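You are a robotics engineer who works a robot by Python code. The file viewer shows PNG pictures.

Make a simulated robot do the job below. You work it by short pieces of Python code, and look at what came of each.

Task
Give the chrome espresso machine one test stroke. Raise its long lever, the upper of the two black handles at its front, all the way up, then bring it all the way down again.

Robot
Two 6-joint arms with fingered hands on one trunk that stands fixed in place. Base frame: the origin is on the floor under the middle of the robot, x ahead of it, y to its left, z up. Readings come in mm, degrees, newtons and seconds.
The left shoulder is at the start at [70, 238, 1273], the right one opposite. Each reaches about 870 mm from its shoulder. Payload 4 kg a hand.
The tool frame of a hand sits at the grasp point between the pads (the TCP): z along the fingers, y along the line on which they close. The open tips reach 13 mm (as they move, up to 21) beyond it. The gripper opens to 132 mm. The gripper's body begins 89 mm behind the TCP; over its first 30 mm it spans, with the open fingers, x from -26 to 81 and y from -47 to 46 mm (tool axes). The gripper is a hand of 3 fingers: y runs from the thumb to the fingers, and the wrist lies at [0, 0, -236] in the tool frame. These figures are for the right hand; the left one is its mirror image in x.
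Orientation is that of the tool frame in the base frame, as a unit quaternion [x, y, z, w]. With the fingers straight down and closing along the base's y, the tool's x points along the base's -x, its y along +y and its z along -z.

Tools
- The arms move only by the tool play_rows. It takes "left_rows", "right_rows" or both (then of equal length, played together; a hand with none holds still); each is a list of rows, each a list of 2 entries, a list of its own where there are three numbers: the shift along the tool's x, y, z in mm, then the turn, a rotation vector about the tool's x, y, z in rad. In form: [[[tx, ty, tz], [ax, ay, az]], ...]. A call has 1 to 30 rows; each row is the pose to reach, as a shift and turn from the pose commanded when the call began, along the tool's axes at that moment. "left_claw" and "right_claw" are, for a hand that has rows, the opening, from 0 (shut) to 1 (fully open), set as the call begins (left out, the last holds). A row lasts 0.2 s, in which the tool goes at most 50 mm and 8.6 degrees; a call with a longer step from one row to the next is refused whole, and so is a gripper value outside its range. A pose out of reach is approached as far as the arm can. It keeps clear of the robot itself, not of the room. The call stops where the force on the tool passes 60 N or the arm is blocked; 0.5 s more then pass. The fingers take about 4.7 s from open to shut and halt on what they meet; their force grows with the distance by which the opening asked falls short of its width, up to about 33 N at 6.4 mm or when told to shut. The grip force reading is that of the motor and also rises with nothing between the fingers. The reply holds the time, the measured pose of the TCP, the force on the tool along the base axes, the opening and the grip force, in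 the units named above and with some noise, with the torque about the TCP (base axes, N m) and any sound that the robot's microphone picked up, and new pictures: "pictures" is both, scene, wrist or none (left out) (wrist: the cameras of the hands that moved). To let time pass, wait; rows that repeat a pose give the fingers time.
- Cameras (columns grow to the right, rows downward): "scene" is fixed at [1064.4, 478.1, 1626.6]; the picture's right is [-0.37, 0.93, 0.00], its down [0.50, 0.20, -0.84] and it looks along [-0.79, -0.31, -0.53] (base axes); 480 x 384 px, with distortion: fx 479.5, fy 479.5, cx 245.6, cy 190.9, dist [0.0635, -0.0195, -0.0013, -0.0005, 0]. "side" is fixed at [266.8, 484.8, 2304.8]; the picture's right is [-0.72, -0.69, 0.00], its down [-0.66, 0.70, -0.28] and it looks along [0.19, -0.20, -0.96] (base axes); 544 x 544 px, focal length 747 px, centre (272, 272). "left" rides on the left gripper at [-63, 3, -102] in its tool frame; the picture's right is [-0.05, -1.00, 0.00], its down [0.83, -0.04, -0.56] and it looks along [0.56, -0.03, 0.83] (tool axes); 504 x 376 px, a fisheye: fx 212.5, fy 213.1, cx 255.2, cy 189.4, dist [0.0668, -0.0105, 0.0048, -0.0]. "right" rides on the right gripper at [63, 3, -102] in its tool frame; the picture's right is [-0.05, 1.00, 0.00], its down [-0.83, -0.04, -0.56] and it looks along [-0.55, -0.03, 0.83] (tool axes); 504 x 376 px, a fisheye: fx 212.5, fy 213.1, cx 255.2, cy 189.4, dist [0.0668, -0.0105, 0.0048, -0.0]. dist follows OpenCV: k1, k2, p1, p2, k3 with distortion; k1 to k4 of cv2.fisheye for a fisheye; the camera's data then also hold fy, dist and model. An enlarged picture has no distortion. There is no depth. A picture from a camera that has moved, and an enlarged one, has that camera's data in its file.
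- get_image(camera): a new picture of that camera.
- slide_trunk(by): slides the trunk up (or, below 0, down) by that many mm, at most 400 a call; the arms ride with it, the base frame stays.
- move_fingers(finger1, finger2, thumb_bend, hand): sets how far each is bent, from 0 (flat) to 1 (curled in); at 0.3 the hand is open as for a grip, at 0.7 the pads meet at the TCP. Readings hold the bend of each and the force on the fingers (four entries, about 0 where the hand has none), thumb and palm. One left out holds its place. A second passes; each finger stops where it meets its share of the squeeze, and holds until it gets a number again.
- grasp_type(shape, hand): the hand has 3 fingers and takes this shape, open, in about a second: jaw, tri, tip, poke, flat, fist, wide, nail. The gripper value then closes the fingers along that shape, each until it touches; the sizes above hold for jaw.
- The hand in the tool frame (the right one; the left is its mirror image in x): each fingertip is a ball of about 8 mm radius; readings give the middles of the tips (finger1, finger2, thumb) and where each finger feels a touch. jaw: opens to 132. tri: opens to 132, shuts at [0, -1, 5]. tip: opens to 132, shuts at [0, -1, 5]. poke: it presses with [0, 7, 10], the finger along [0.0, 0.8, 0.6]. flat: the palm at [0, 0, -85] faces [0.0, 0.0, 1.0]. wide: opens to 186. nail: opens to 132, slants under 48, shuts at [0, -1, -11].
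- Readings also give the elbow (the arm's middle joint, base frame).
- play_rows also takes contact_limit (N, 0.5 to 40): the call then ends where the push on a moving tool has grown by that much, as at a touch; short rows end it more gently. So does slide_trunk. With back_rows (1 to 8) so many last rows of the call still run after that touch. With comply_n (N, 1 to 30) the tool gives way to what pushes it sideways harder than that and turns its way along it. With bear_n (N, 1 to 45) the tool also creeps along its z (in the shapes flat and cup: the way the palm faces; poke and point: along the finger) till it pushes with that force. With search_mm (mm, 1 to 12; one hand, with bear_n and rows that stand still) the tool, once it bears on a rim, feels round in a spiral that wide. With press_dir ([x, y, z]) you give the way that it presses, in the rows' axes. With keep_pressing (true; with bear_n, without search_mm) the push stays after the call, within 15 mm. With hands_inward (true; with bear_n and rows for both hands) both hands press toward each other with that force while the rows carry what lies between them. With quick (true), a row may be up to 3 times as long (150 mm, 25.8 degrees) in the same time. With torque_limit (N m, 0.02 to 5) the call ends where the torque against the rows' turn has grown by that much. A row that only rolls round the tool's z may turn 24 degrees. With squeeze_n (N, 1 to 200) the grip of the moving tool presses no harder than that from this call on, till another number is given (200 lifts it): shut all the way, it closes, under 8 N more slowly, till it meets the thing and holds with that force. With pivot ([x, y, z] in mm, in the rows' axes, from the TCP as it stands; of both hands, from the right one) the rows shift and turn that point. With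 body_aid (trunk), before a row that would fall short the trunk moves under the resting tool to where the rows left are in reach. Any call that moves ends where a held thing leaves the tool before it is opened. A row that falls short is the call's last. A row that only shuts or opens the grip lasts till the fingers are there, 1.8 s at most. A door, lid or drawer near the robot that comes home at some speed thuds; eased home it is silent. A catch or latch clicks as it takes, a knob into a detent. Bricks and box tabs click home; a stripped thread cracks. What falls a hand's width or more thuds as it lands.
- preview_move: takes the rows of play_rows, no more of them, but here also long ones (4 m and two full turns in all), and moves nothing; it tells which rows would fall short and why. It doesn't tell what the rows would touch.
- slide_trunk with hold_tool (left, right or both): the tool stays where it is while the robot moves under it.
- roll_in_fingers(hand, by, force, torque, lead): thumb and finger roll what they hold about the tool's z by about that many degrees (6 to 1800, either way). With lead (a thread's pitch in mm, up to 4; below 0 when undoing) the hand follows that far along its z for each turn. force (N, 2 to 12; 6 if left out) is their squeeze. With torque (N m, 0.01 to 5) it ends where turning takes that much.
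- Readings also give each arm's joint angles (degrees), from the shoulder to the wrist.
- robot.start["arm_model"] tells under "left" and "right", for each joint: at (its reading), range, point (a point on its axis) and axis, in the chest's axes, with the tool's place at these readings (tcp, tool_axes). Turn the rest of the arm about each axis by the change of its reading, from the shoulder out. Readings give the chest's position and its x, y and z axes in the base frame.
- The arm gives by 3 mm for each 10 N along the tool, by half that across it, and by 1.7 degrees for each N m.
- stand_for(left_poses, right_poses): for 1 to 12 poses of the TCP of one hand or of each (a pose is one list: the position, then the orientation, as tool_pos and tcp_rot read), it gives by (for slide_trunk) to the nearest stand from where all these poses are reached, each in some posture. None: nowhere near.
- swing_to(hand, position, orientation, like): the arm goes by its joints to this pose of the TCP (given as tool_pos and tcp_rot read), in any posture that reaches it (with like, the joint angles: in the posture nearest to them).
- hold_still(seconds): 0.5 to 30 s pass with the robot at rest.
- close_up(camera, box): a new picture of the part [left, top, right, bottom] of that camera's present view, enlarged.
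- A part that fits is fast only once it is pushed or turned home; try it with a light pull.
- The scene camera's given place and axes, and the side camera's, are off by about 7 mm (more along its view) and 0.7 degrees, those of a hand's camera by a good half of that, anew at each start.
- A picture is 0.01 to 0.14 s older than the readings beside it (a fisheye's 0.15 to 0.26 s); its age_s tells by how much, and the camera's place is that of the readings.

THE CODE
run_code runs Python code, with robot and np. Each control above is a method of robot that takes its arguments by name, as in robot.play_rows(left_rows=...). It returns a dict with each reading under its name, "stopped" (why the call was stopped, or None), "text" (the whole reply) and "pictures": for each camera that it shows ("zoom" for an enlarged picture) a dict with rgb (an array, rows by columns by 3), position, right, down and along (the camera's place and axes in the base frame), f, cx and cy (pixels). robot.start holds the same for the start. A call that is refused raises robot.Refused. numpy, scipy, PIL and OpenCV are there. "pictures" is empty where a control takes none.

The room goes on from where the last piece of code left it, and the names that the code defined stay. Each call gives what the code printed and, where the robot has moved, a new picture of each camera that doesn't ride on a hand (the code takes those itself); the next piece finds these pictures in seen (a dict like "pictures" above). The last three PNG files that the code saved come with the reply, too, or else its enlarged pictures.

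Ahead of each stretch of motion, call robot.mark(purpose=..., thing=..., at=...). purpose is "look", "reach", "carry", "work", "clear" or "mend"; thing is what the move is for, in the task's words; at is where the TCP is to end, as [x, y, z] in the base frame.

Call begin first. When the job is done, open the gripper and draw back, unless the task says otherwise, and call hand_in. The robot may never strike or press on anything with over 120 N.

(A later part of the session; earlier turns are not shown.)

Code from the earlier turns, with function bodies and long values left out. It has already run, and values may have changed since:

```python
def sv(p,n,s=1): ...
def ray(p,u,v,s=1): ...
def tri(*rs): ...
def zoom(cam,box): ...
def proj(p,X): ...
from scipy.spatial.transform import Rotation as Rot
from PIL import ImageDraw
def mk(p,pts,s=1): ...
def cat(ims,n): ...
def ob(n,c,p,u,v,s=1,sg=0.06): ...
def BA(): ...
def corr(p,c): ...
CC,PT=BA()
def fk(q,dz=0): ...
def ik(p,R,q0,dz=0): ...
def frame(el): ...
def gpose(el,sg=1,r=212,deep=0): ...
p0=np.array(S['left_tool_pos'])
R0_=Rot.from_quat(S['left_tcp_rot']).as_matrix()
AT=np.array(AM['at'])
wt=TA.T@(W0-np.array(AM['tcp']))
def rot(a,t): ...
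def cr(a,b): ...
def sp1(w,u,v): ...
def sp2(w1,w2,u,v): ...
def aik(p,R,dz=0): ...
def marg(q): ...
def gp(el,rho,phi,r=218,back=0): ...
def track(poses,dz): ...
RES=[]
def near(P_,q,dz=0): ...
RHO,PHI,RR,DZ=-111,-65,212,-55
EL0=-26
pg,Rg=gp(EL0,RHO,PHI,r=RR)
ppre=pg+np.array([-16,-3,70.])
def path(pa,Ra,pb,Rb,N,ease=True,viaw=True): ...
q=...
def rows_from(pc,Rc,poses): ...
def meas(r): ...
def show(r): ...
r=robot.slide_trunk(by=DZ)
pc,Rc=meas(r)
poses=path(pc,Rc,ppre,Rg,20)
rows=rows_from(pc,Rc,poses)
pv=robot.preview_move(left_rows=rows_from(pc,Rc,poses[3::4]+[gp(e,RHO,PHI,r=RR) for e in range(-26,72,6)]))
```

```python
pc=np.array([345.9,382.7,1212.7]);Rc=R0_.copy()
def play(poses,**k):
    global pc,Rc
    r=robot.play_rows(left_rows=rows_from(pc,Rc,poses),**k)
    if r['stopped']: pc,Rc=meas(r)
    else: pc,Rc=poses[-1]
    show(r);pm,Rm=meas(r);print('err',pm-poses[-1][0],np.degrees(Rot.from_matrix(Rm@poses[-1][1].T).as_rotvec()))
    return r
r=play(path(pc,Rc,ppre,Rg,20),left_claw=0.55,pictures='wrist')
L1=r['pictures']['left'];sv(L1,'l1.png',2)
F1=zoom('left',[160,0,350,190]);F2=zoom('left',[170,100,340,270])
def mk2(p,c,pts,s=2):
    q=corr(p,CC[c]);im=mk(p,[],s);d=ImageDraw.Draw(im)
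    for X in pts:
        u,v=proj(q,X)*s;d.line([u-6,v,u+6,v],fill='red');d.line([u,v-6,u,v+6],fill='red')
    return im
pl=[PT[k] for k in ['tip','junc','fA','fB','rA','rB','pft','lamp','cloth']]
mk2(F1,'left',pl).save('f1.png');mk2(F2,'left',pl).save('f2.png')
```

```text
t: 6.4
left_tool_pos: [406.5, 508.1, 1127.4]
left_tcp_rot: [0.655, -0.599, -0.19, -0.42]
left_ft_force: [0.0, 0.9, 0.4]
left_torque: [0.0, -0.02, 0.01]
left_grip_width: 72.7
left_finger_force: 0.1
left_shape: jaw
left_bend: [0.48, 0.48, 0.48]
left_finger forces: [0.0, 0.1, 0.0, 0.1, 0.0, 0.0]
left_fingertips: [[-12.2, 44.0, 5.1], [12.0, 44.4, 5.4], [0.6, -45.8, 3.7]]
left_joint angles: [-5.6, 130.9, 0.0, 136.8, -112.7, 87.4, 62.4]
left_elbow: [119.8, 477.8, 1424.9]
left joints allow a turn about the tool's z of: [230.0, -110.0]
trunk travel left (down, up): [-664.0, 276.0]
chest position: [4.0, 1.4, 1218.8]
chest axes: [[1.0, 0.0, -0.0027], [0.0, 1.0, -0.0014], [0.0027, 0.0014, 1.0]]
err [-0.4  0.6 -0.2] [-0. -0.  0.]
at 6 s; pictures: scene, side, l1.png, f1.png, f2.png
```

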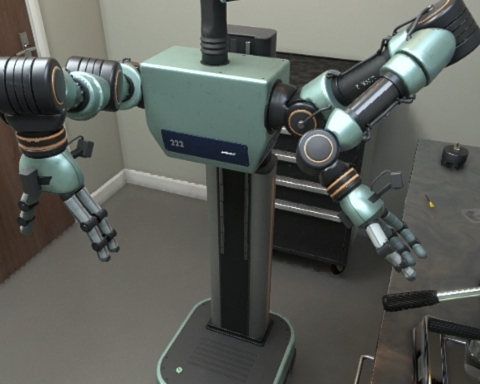

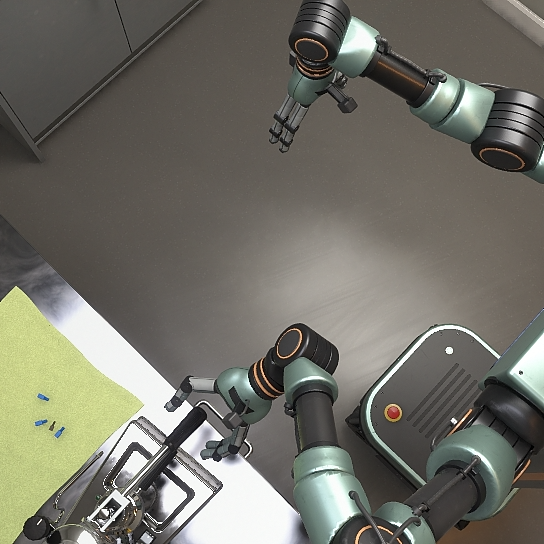

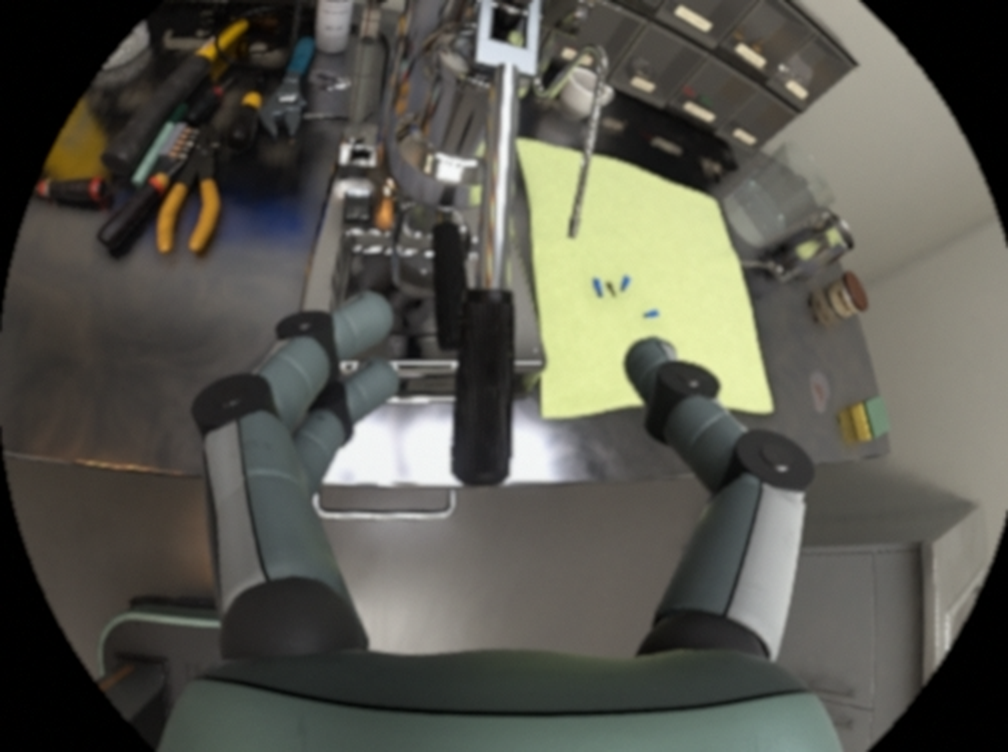

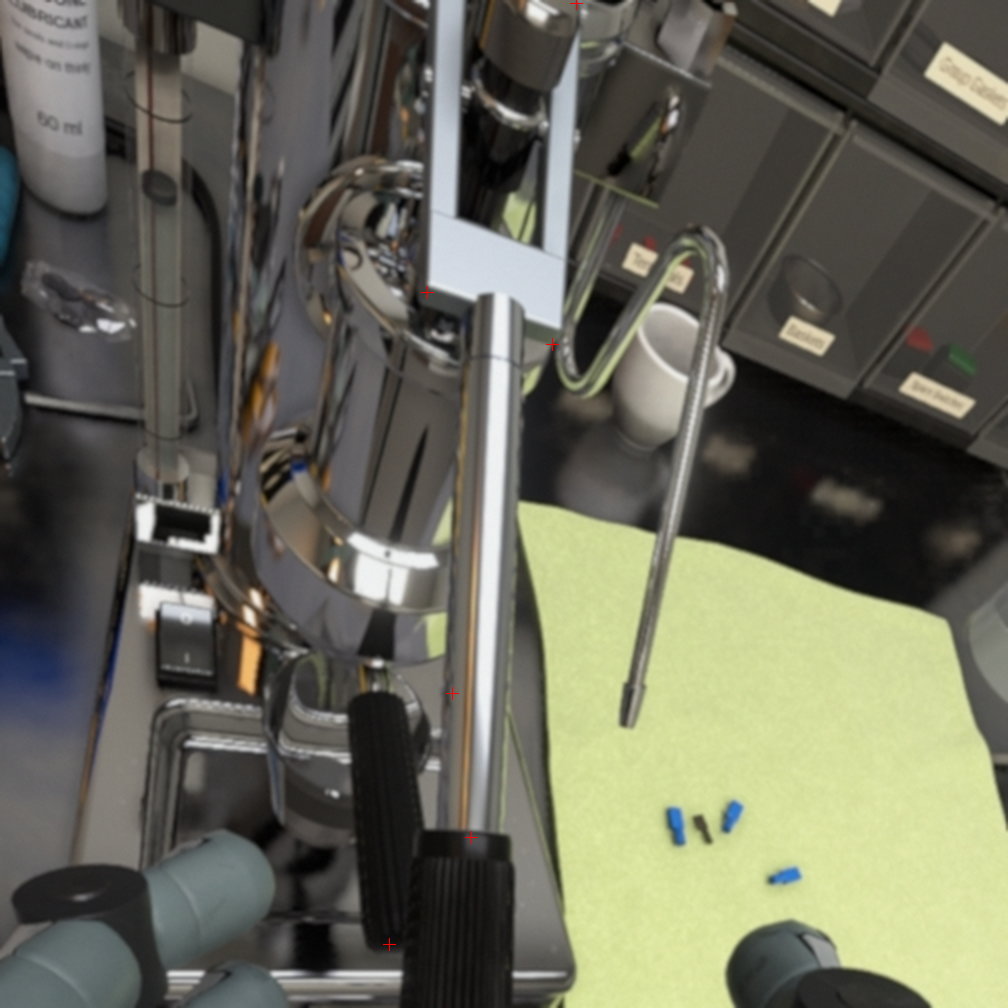

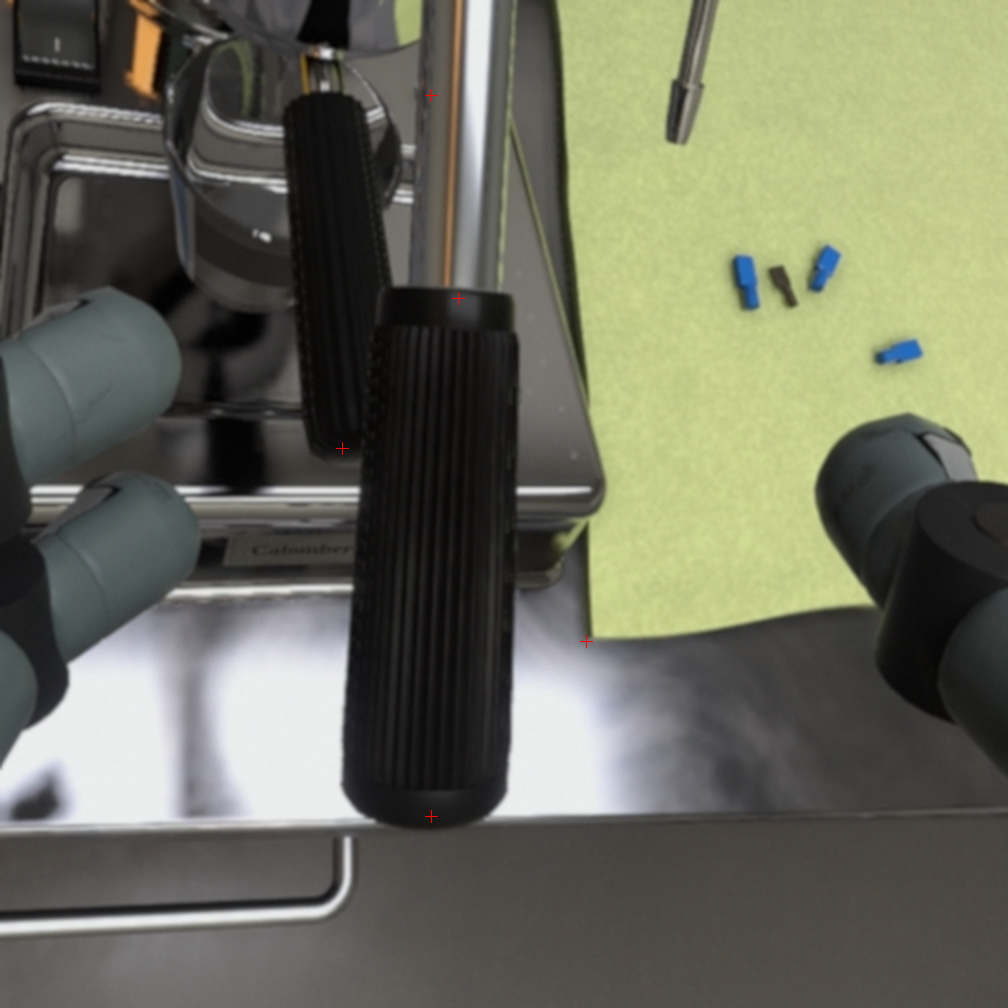

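```python
ob('fA','left',F1,561,327,2,.1);ob('fB','left',F1,427,279,2,.1)
ob('junc','left',F2,449,295,2,.4);ob('tip','left',F2,425,820,2,.5)
ob('cloth','left',F2,593,638,2,.1);ob('brown','left',F2,779,276,2,.15);ob('pft','left',F2,345,452,2,.5)
CC,PT=BA()
for a,b in [(PT['junc'],PT['tip']),((PT['rA']+PT['rB'])/2,(PT['fA']+PT['fB'])/2),((PT['rA']+PT['rB'])/2,PT['tip'])]:
    d=b-a;print(d,np.linalg.norm(d),np.degrees(np.arctan2(d[0],-d[1])),np.degrees(np.arcsin(d[2]/np.linalg.norm(d))))
pm,Rm=meas(r);tp=[pm+Rm@np.array(t) for t in r['left_fingertips']]
G1=zoom('scene',[360,224,480,320]);G2=zoom('side',[150,380,240,470])
cat([mk2(G1,'scene',tp+[PT['tip'],PT['junc']],1.8),mk2(G2,'side',tp+[PT['tip'],PT['junc']],1.5)],'a.png')
```

```text
cost 10.71349972556575
{'scene': [-3.27, -9.38, -4.13, 0.41, 0.18, -0.39], 'side': [2.55, 0.0, 2.51, -0.25, 0.17, -0.43], 'left': [-0.46, 0.61, -7.16, -0.21, 0.18, 0.16]}
brown [616.3 688.  908.4] [2.2 2.5 4. ]
cloth [525.9 541.1 904.9] [1.8 1.5 4.6]
corner [-574.6  481.   907.8] [46.4  4.1 21.6]
fA [ 423.2  648.  1133.8] [0.8 1.5 1.6]
fB [ 394.6  645.7 1134.3] [0.7 1.5 1.6]
junc [ 417.6  556.6 1082.4] [1.1 1.3 2.1]
lamp [460.2 705.2 951.6] [1.2 2.1 3.4]
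pfj [ 408.6  635.1 1019.4] [3.2 2.4 4.6]
pft [ 415.7  554.6 1016.1] [1.8 1.8 3.4]
pin [-467.3  596.6  960.2] [23.6  5.  11.3]
pw [ 147.8 -117.7  254.7] [3.7 3.4 7.9]
rA [ 418.8  701.2 1160.6] [0.9 1.8 2. ]
rB [ 389.8  698.7 1160.8] [0.9 1.7 1.9]
red [147.4 117.6 253. ] [ 3.9  3.9 15.9]
tip [ 423.8  476.9 1043. ] [1.4 1.3 2.7]
yel [-149.3  549.5  907.1] [10.1  2.9  7.6]
[]
[  6.2 -79.7 -39.3] 89.099945229514 4.46295097043863 -26.206695485182934
[  4.6 -53.1 -26.7] 59.5641998844147 4.961040277406568 -26.580127308953127
[  19.5 -223.  -117.7] 252.93804684364306 5.008203499744794 -27.728418757096463
at 6 s; pictures: a.png
```

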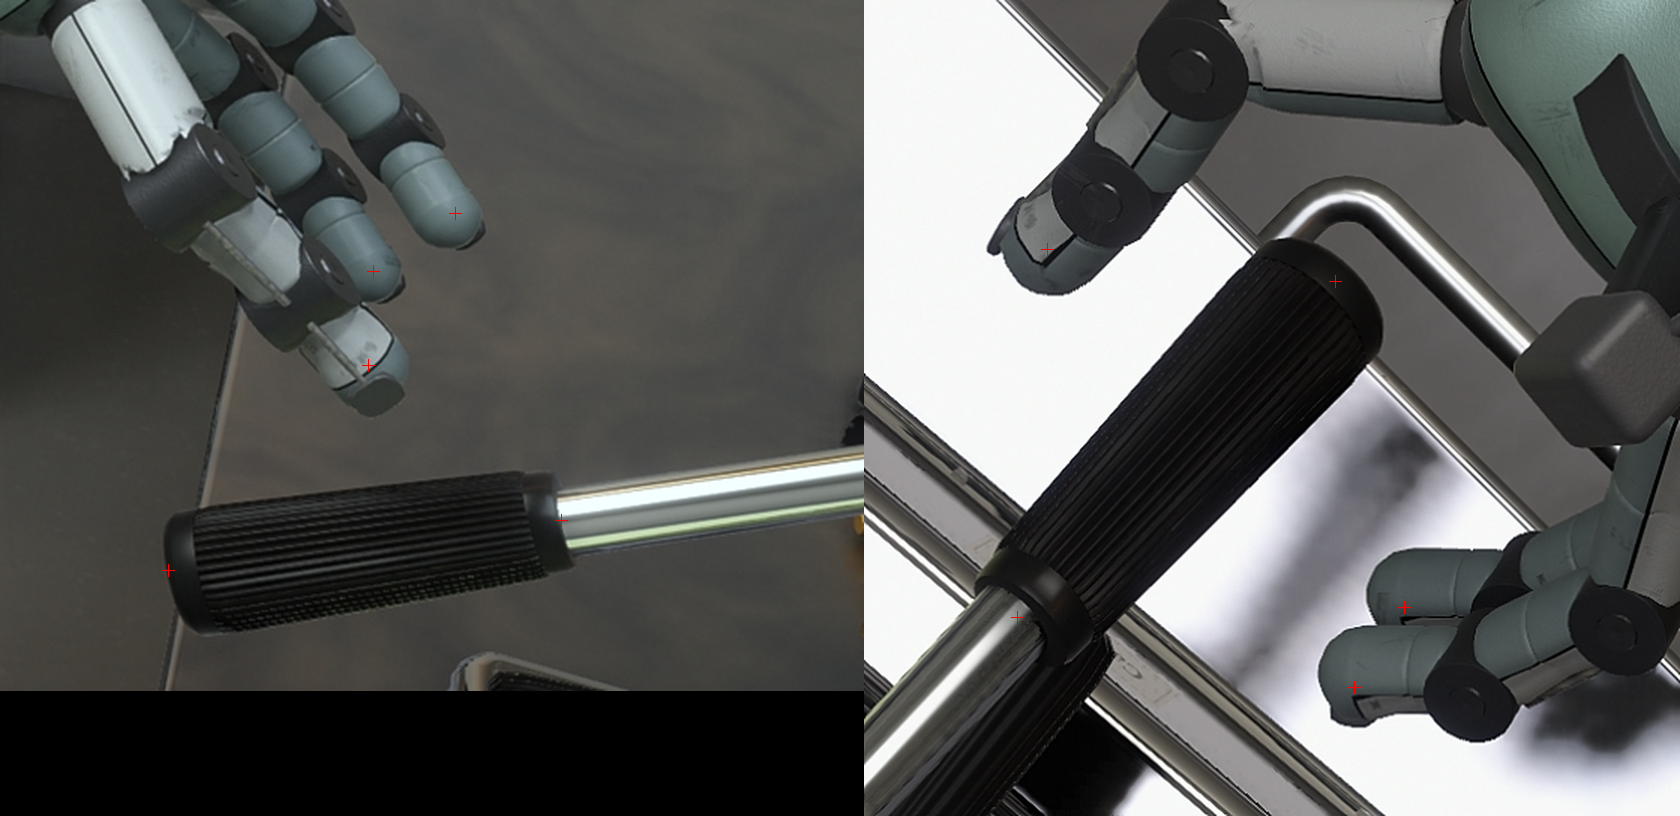

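```python
H=np.array([404.4,698.7,1153.0]);az=np.radians(5.0);EL0=-26.3;BK=2.5
def G(e,dr=0): return gp(e,RHO,PHI,r=RR+dr,back=BK)
pg,Rg=G(EL0)
robot.mark(purpose='reach',thing='long lever of the espresso machine',at=pg.round().tolist())
r=play(path(pc,Rc,pg,Rg,7,viaw=False))
if not r['stopped'] and np.linalg.norm(r['left_ft_force'])<4:
    r=play([(pg,Rg)]*2,left_claw=0.0,pictures='wrist')
    sv(r['pictures']['left'],'l1.png',2)
G1=zoom('scene',[360,244,480,340]);G2=zoom('side',[145,380,235,470])
cat([mk(G1,[],1.8),mk(G2,[],1.5)],'a.png')
```

```text
t: 8.3
left_tool_pos: [419.2, 505.6, 1060.2]
left_tcp_rot: [0.654, -0.599, -0.19, -0.42]
left_ft_force: [0.2, 0.7, 0.5]
left_torque: [0.0, 0.02, -0.01]
left_grip_width: 72.7
left_finger_force: 0.0
left_shape: jaw
left_bend: [0.48, 0.48, 0.48]
left_finger forces: [0.1, 0.0, 0.0, 0.1, 0.1, 0.0]
left_fingertips: [[-12.2, 44.0, 5.1], [12.0, 44.4, 5.4], [0.6, -45.8, 3.7]]
left_joint angles: [-21.2, 135.1, 0.0, 135.0, -119.2, 81.5, 75.2]
left_elbow: [177.9, 465.3, 1422.0]
left joints allow a turn about the tool's z of: [240.0, -90.0]
trunk travel left (down, up): [-664.0, 276.0]
chest position: [4.2, 1.2, 1218.8]
chest axes: [[1.0, 0.0, -0.0029], [0.0, 1.0, -0.0013], [0.0029, 0.0013, 1.0]]
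err [-1.1 -1.8 -0.3] [-0.3 -0.   0.2]
t: 10.8
left_tool_pos: [420.6, 508.4, 1059.6]
left_tcp_rot: [0.652, -0.599, -0.195, -0.421]
left_ft_force: [2.6, 1.4, 0.4]
left_mean force: [0.69, 0.25, 0.34]
left_torque: [0.03, 0.04, 0.08]
left_grip_width: 23.6
left_finger_force: 33.5
left_shape: jaw
left_bend: [0.64, 0.64, 0.63]
left_finger forces: [16.2, 13.8, 0.0, 0.1, 32.5, 0.1]
left_fingertips: [[-11.8, 18.7, 4.3], [11.7, 19.6, 4.7], [-0.2, -19.9, 4.1]]
left_touch: [[-11.4, 14.4, 5.9], [12.0, 14.4, 2.9], [0.0, -13.6, 3.0]]
left_joint angles: [-21.8, 135.9, 0.0, 134.7, -119.1, 81.2, 75.5]
left_elbow: [179.9, 457.9, 1421.5]
left joints allow a turn about the tool's z of: [240.0, -90.0]
trunk travel left (down, up): [-664.0, 276.0]
chest position: [4.1, 2.6, 1219.5]
chest axes: [[1.0, -0.0001, -0.0035], [0.0001, 1.0, -0.0018], [0.0035, 0.0018, 1.0]]
err [ 0.3  1.  -0.9] [0.3 0.3 0.3]
at 11 s; pictures: scene, side, l1.png, a.png
```

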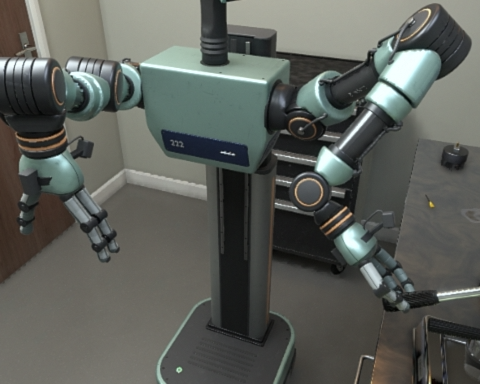

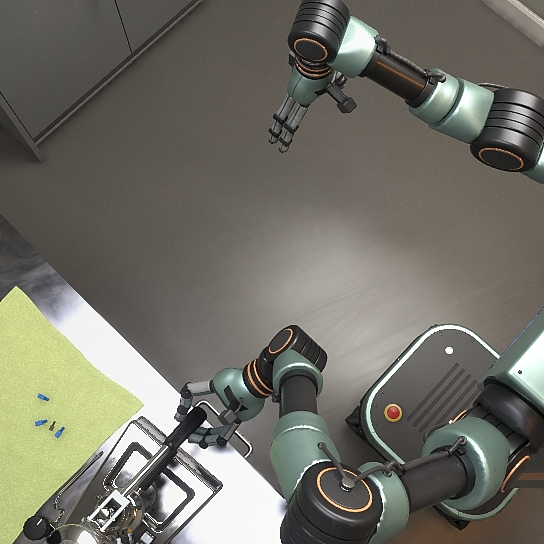

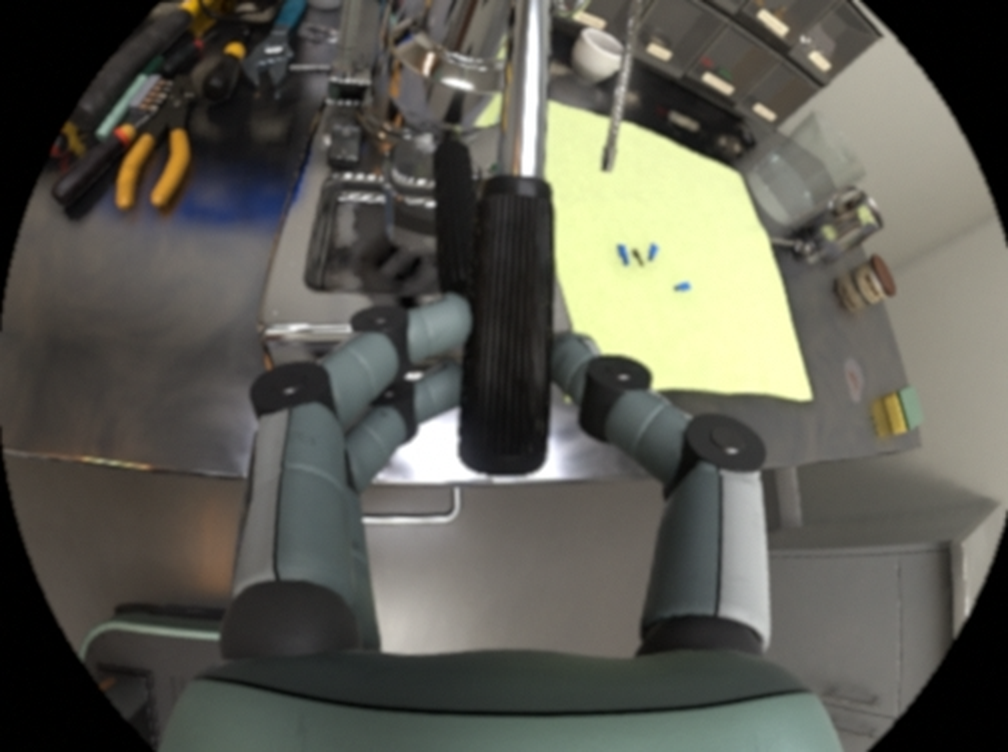

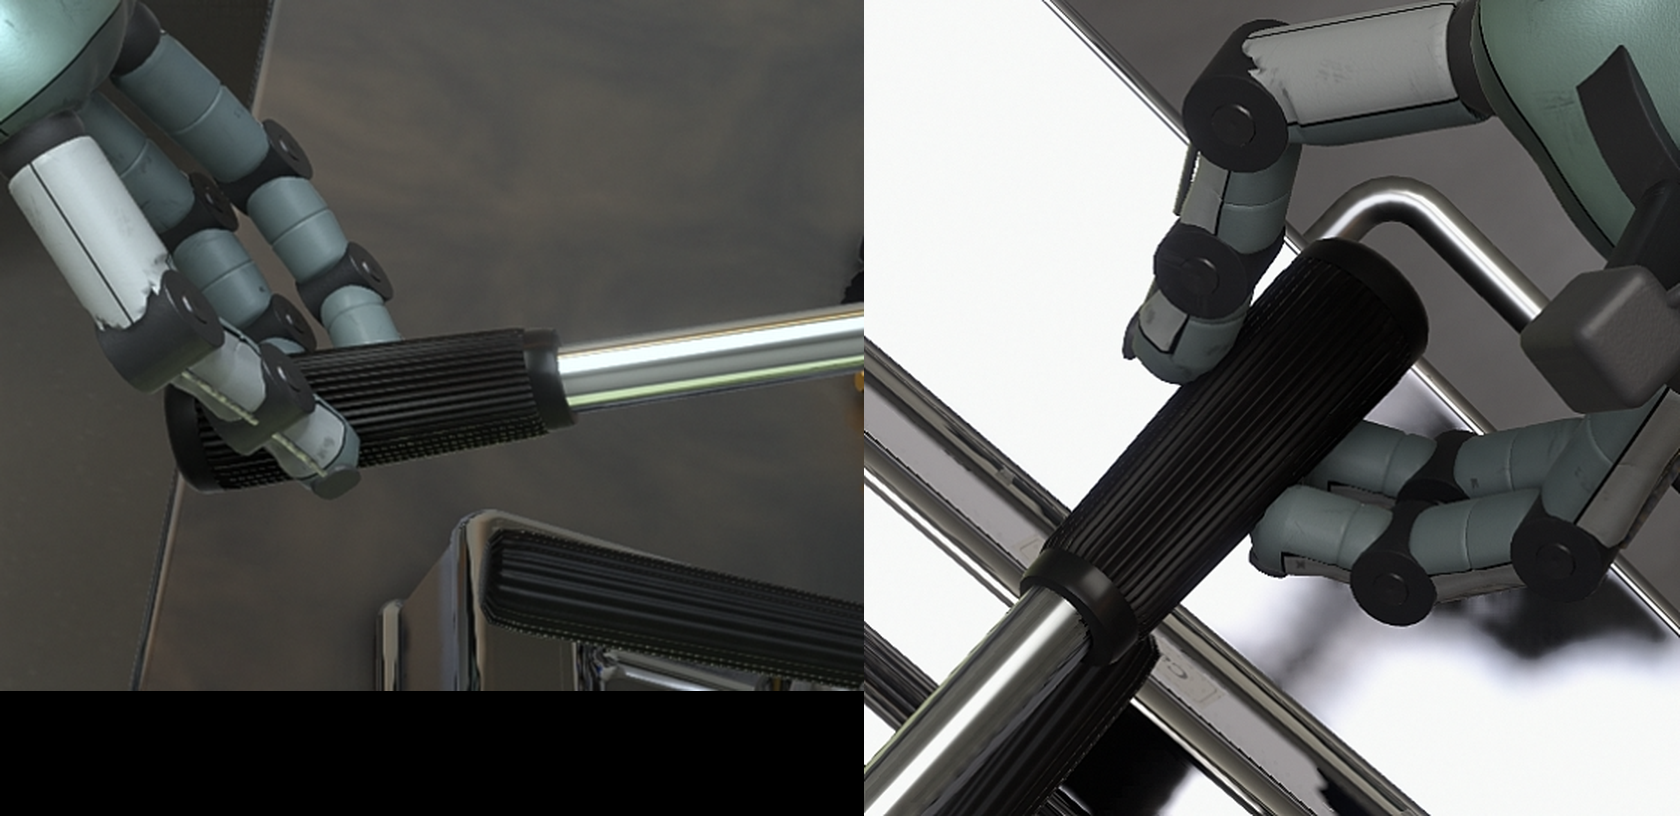

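```python
def elof(r):
    pm,Rm=meas(r);v=pm+BK*Rm[:,2]-H;a,h,u=frame(0)
    return np.degrees(np.arctan2(v@u,v@h)),np.hypot(v@u,v@h),v@a
def rep(r):
    e,rad,lat=elof(r);a,d,n=frame(e);F=np.array(r.get('left_mean force',r['left_ft_force']))
    print('el %.1f r %.1f lat %.1f  F(a,d,n)'%(e,rad,lat),np.array([F@a,F@d,F@n]))
    M=zoom('side',[60,454,150,544]);W=robot.get_image(camera='left')['pictures']['left']
    cat([mk2(M,'side',[PT['lamp'],H],1.4),mk(W,[],2)],'a.png');return e
def arc(e0,e1,step=1.3,**k):
    N=min(30,int(np.ceil(abs(e1-e0)/step)))
    return play([G(e) for e in np.linspace(e0,e1,N+1)[1:]],**k)
robot.mark(purpose='work',thing='long lever: raise it all the way up',at=G(50)[0].round().tolist())
r=arc(EL0,-8,contact_limit=18);e=rep(r)
```

```text
t: 14.3
left_tool_pos: [423.8, 487.7, 1125.2]
left_tcp_rot: [0.713, -0.618, -0.086, -0.321]
left_ft_force: [2.3, 0.3, -6.1]
left_torque: [0.01, 0.08, 0.06]
left_grip_width: 23.6
left_finger_force: 33.3
left_shape: jaw
left_bend: [0.64, 0.64, 0.63]
left_finger forces: [16.1, 14.9, 0.1, 0.0, 31.6, 0.0]
left_fingertips: [[-11.8, 18.7, 4.3], [11.7, 19.6, 4.7], [-0.2, -19.9, 4.1]]
left_touch: [[-10.8, 14.4, 6.0], [11.3, 13.3, 3.0], [0.0, -14.3, 3.1]]
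left_joint angles: [3.4, 123.9, 0.0, 130.7, -99.9, 80.9, 52.7]
left_elbow: [90.5, 501.2, 1398.3]
left joints allow a turn about the tool's z of: [220.0, -120.0]
trunk travel left (down, up): [-664.0, 276.0]
chest position: [4.4, 2.7, 1219.5]
chest axes: [[1.0, -0.0001, -0.0038], [0.0001, 1.0, -0.0018], [0.0038, 0.0018, 1.0]]
err [ 1.8 -0.5 -0.2] [ 0.1  0.2 -0. ]
el -8.0 r 212.6 lat 1.7  F(a,d,n) [ 2.3  0.8 -6.1]
at 14 s; pictures: scene, side, a.png
```

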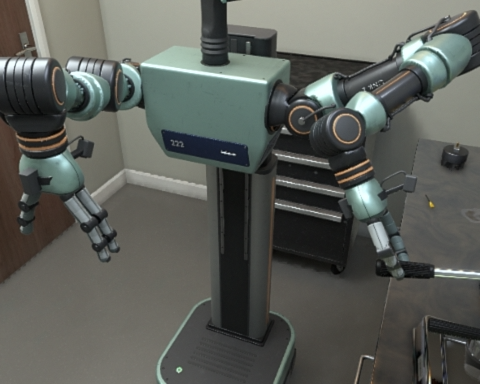

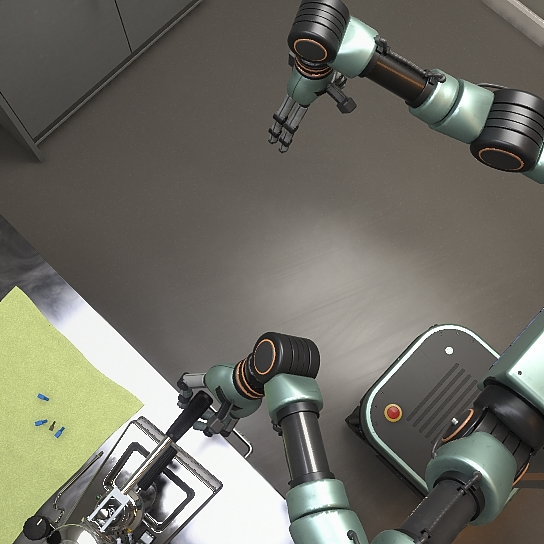

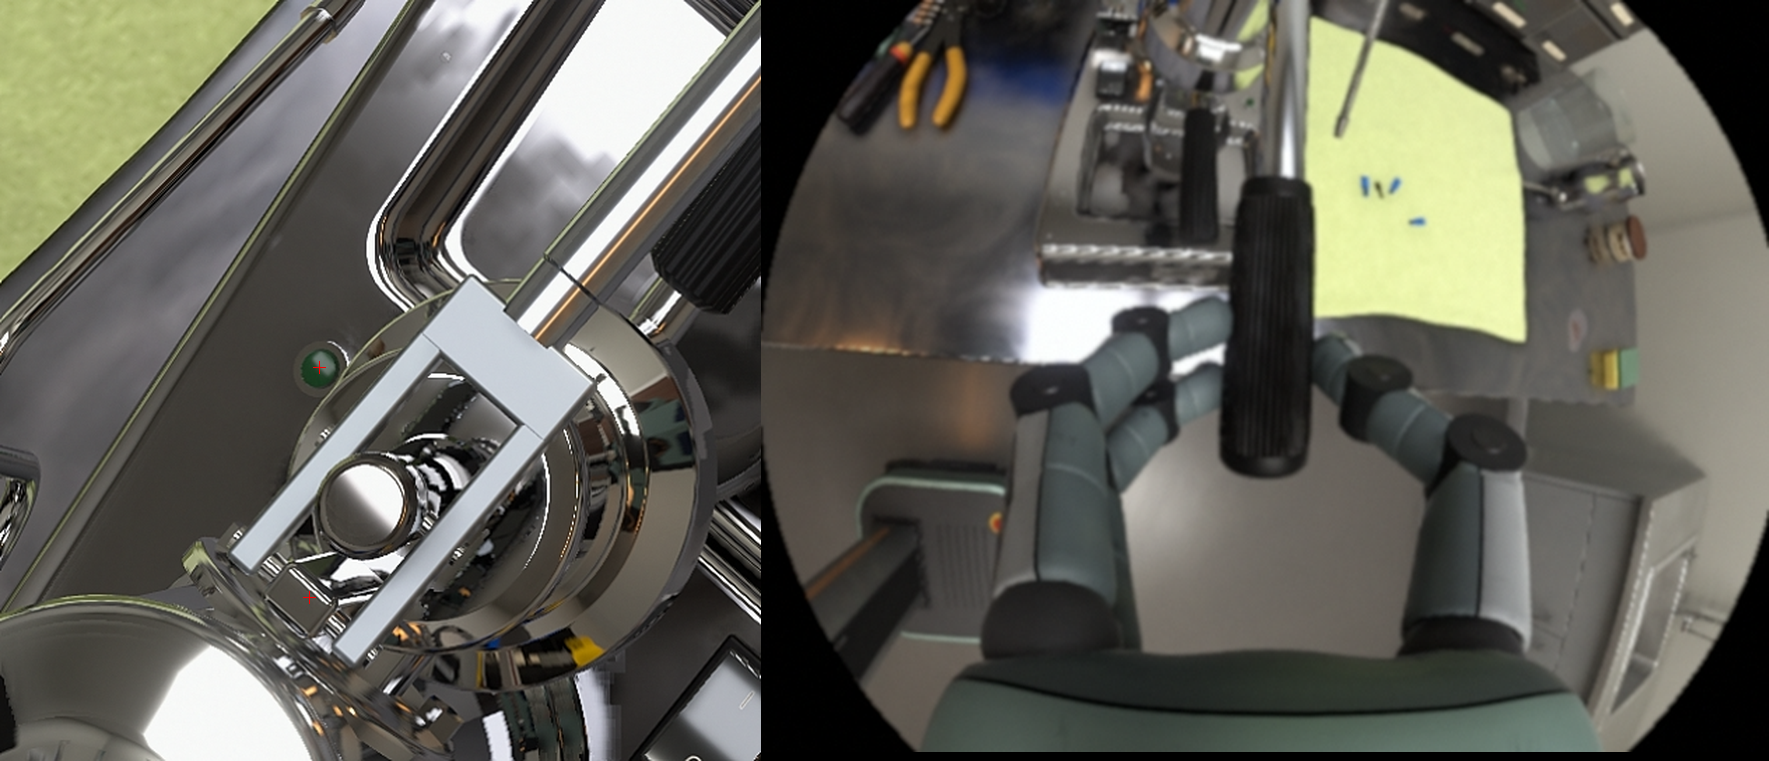

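```python
r=arc(-8,26,contact_limit=7);e=rep(r)
```

```text
t: 18.4
left_tool_pos: [422.3, 489.7, 1202.1]
left_tcp_rot: [0.76, -0.619, 0.04, -0.197]
left_ft_force: [3.9, -1.6, 1.3]
left_torque: [0.05, 0.15, -0.02]
left_grip_width: 23.5
left_finger_force: 33.1
left_shape: jaw
left_bend: [0.64, 0.64, 0.63]
left_finger forces: [16.7, 14.3, 0.1, 0.0, 34.3, 0.0]
left_fingertips: [[-11.4, 18.7, 4.6], [12.3, 18.5, 5.3], [-0.2, -19.9, 4.1]]
left_touch: [[-10.8, 13.5, 6.3], [11.1, 13.4, 2.6], [0.3, -13.7, 3.4]]
left_joint angles: [20.0, 116.7, 0.0, 115.0, -78.4, 86.1, 33.5]
left_elbow: [51.3, 525.8, 1362.5]
left joints allow a turn about the tool's z of: [200.0, -130.0]
trunk travel left (down, up): [-664.0, 276.0]
chest position: [4.2, 2.4, 1218.1]
chest axes: [[1.0, 0.0001, -0.0034], [-0.0001, 1.0, -0.0011], [0.0034, 0.0011, 1.0]]
stopped in row 18 (left hand): the force on the tool changed by as much as was asked; the commanded pose now lies on the row's line, as far along as the tool got
err [  2.1 -19.1 -46.2] [13.1  1.2 -0.2]
el 12.6 r 214.4 lat 0.4  F(a,d,n) [3.7 2.2 0.8]
at 18 s; pictures: scene, side, a.png
```

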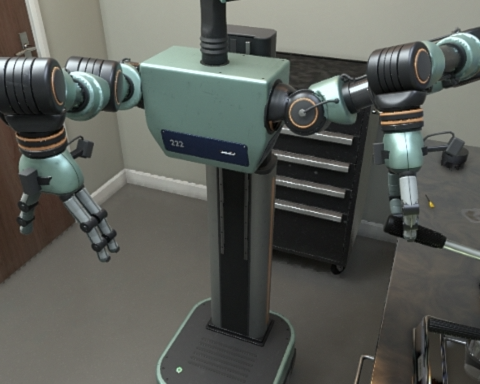

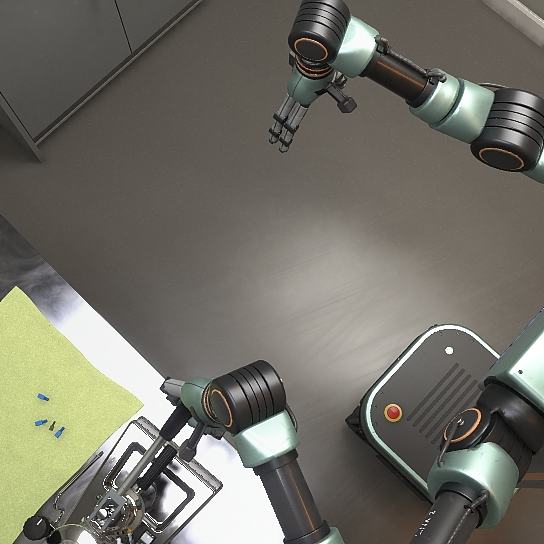

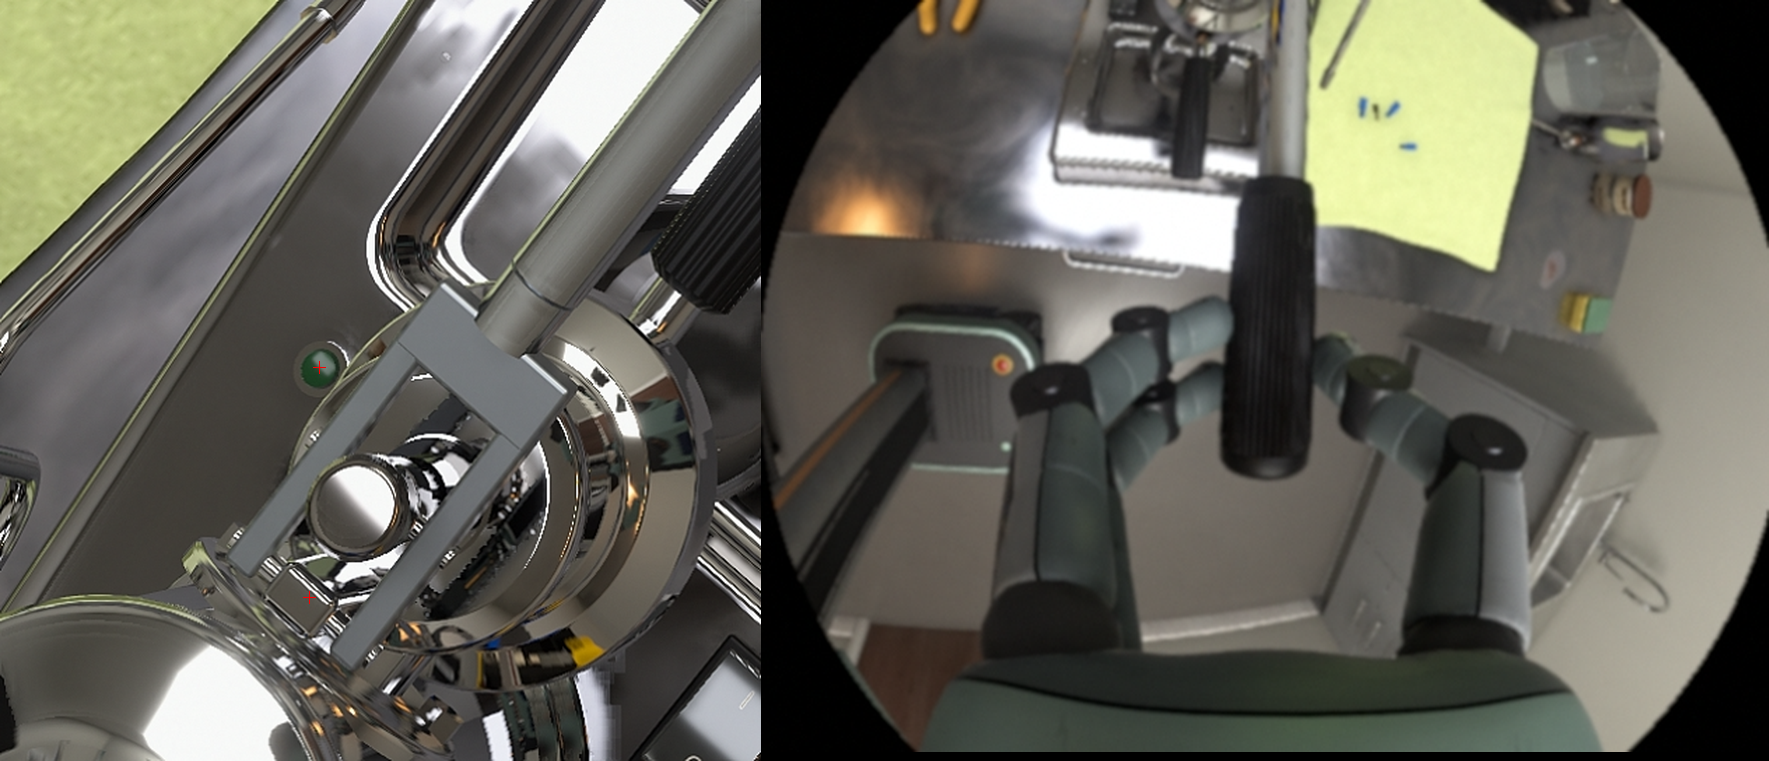

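```python
rr=robot.get_image(camera='scene');print(rr['text'][:600])
J1=zoom('scene',[384,200,480,277])
a,d,n=frame(12.8)
mk2(J1,'scene',[H+d*s for s in [100,120,140,159.3,248.4]],2.5).save('a.png')
J2=zoom('side',[60,454,150,544])
def rotp(X,e): return H+Rot.from_rotvec(-frame(0)[0]*np.radians(e-EL0)).apply(X-H)
mk2(J2,'side',[rotp(PT[k],12.8) for k in ['fA','fB','rA','rB']]+[H,H+a*18,H-a*18],2).save('b.png')
```

```text
taken
at 18 s; pictures: a.png, b.png
```

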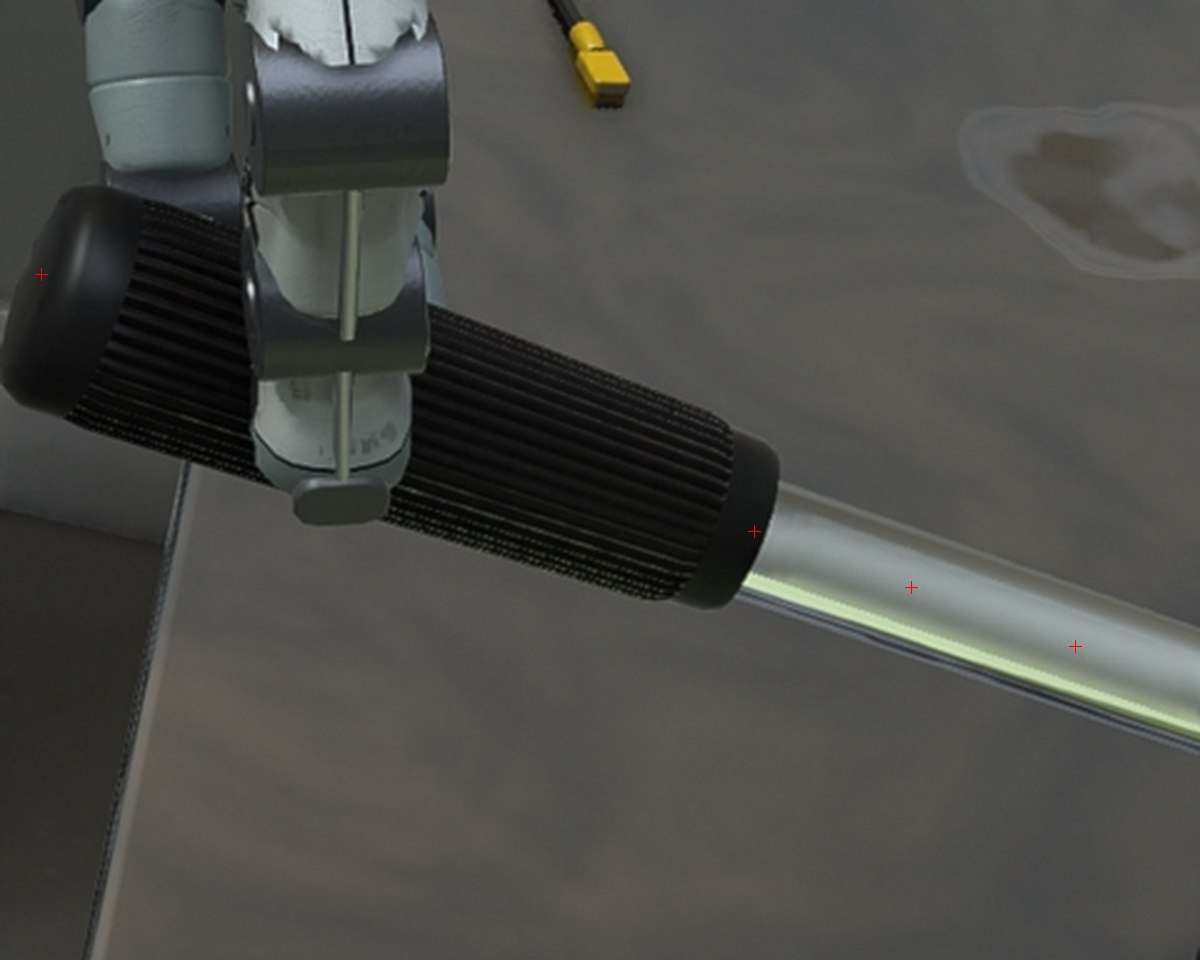

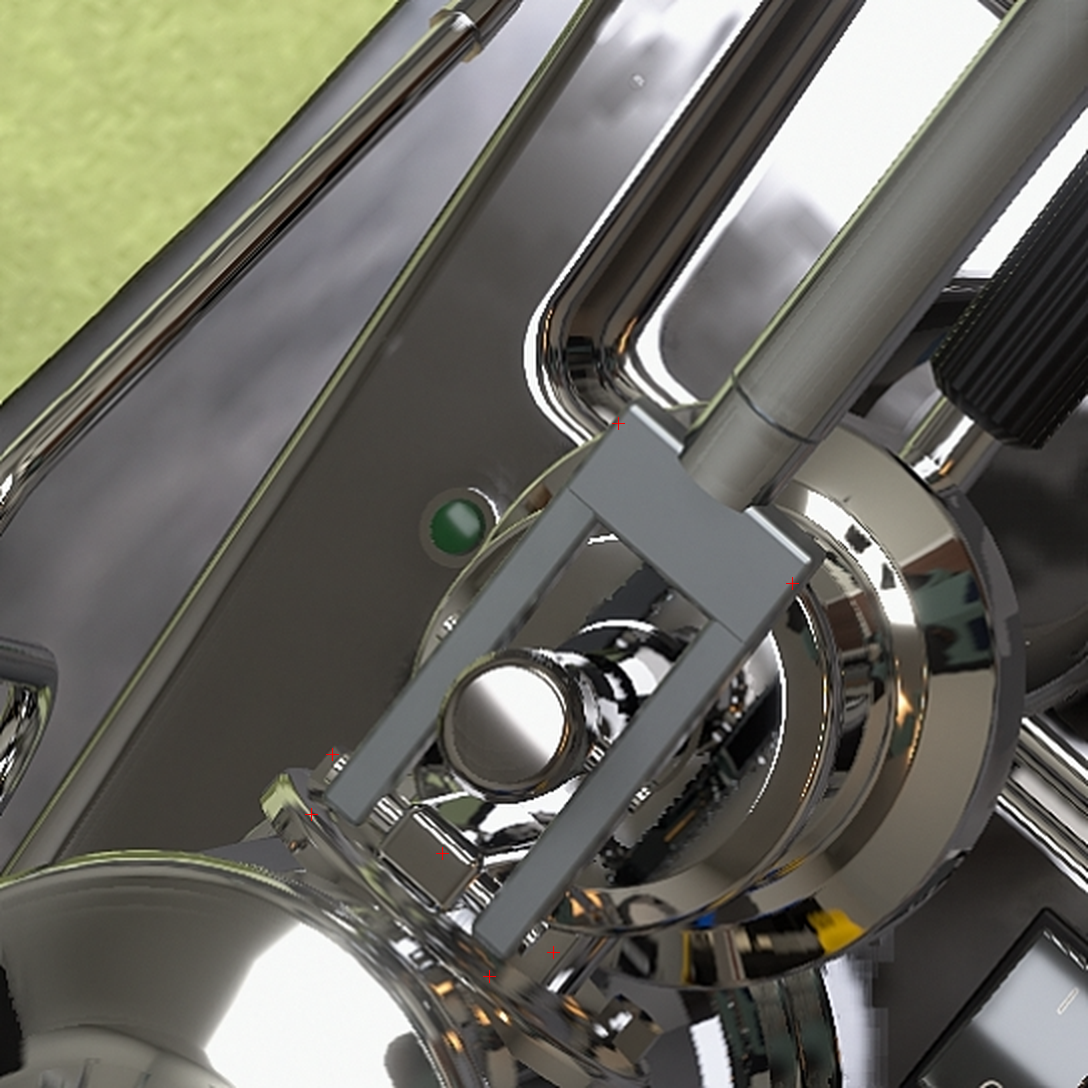

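```python
pc,Rc=G(12.8)
pg0,Rg0=G(EL0);H1=H.copy();H2=H+np.array([0,0,3.6])
def G(e):
    a=frame(0)[0];Q=Rot.from_rotvec(-a*np.radians(e-EL0)).as_matrix()
    return H2+Q@(pg0-H2)+a*0.6*min(1,max(0,(e-EL0)/39)),Q@Rg0
def elof(r):
    pm,Rm=meas(r);a,h,u=frame(0);v=pm-H2;v0=pg0-H2
    return EL0+np.degrees(np.arctan2(v@u,v@h)-np.arctan2(v0@u,v0@h)),np.hypot(v@u,v@h)-np.hypot(v0@u,v0@h),(v-v0)@a
print(elof(r))
r=arc(12.8,42,contact_limit=14);e=rep(r)
```

```text
(np.float64(12.535255332449271), np.float64(-0.011726424232023192), np.float64(0.4283140198248411))
t: 23.5
left_tool_pos: [417.8, 537.4, 1297.9]
left_tcp_rot: [0.785, -0.583, 0.211, -0.009]
left_ft_force: [1.8, -4.9, -1.9]
left_torque: [0.13, 0.06, -0.05]
left_grip_width: 23.6
left_finger_force: 32.5
left_shape: jaw
left_bend: [0.64, 0.64, 0.63]
left_finger forces: [16.8, 16.6, 0.0, 0.1, 32.0, 0.0]
left_fingertips: [[-11.4, 18.7, 4.6], [12.3, 19.7, 4.6], [-0.2, -19.9, 4.1]]
left_touch: [[-10.9, 14.1, 5.5], [11.1, 13.5, 3.5], [0.3, -13.9, 3.9]]
left_joint angles: [15.7, 121.1, 0.0, 78.5, -45.3, 93.2, 9.8]
left_elbow: [54.9, 510.8, 1384.9]
left joints allow a turn about the tool's z of: [180.0, -160.0]
trunk travel left (down, up): [-664.0, 276.0]
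chest position: [4.0, 0.6, 1216.5]
chest axes: [[1.0, -0.0002, -0.0032], [0.0002, 1.0, -0.0007], [0.0032, 0.0007, 1.0]]
err [-0.4 -1.6 -1.5] [-0.5  0.2 -0.1]
el 41.4 r 0.2 lat 0.1  F(a,d,n) [ 1.4  2.5 -4.8]
at 24 s; pictures: scene, side, a.png
```

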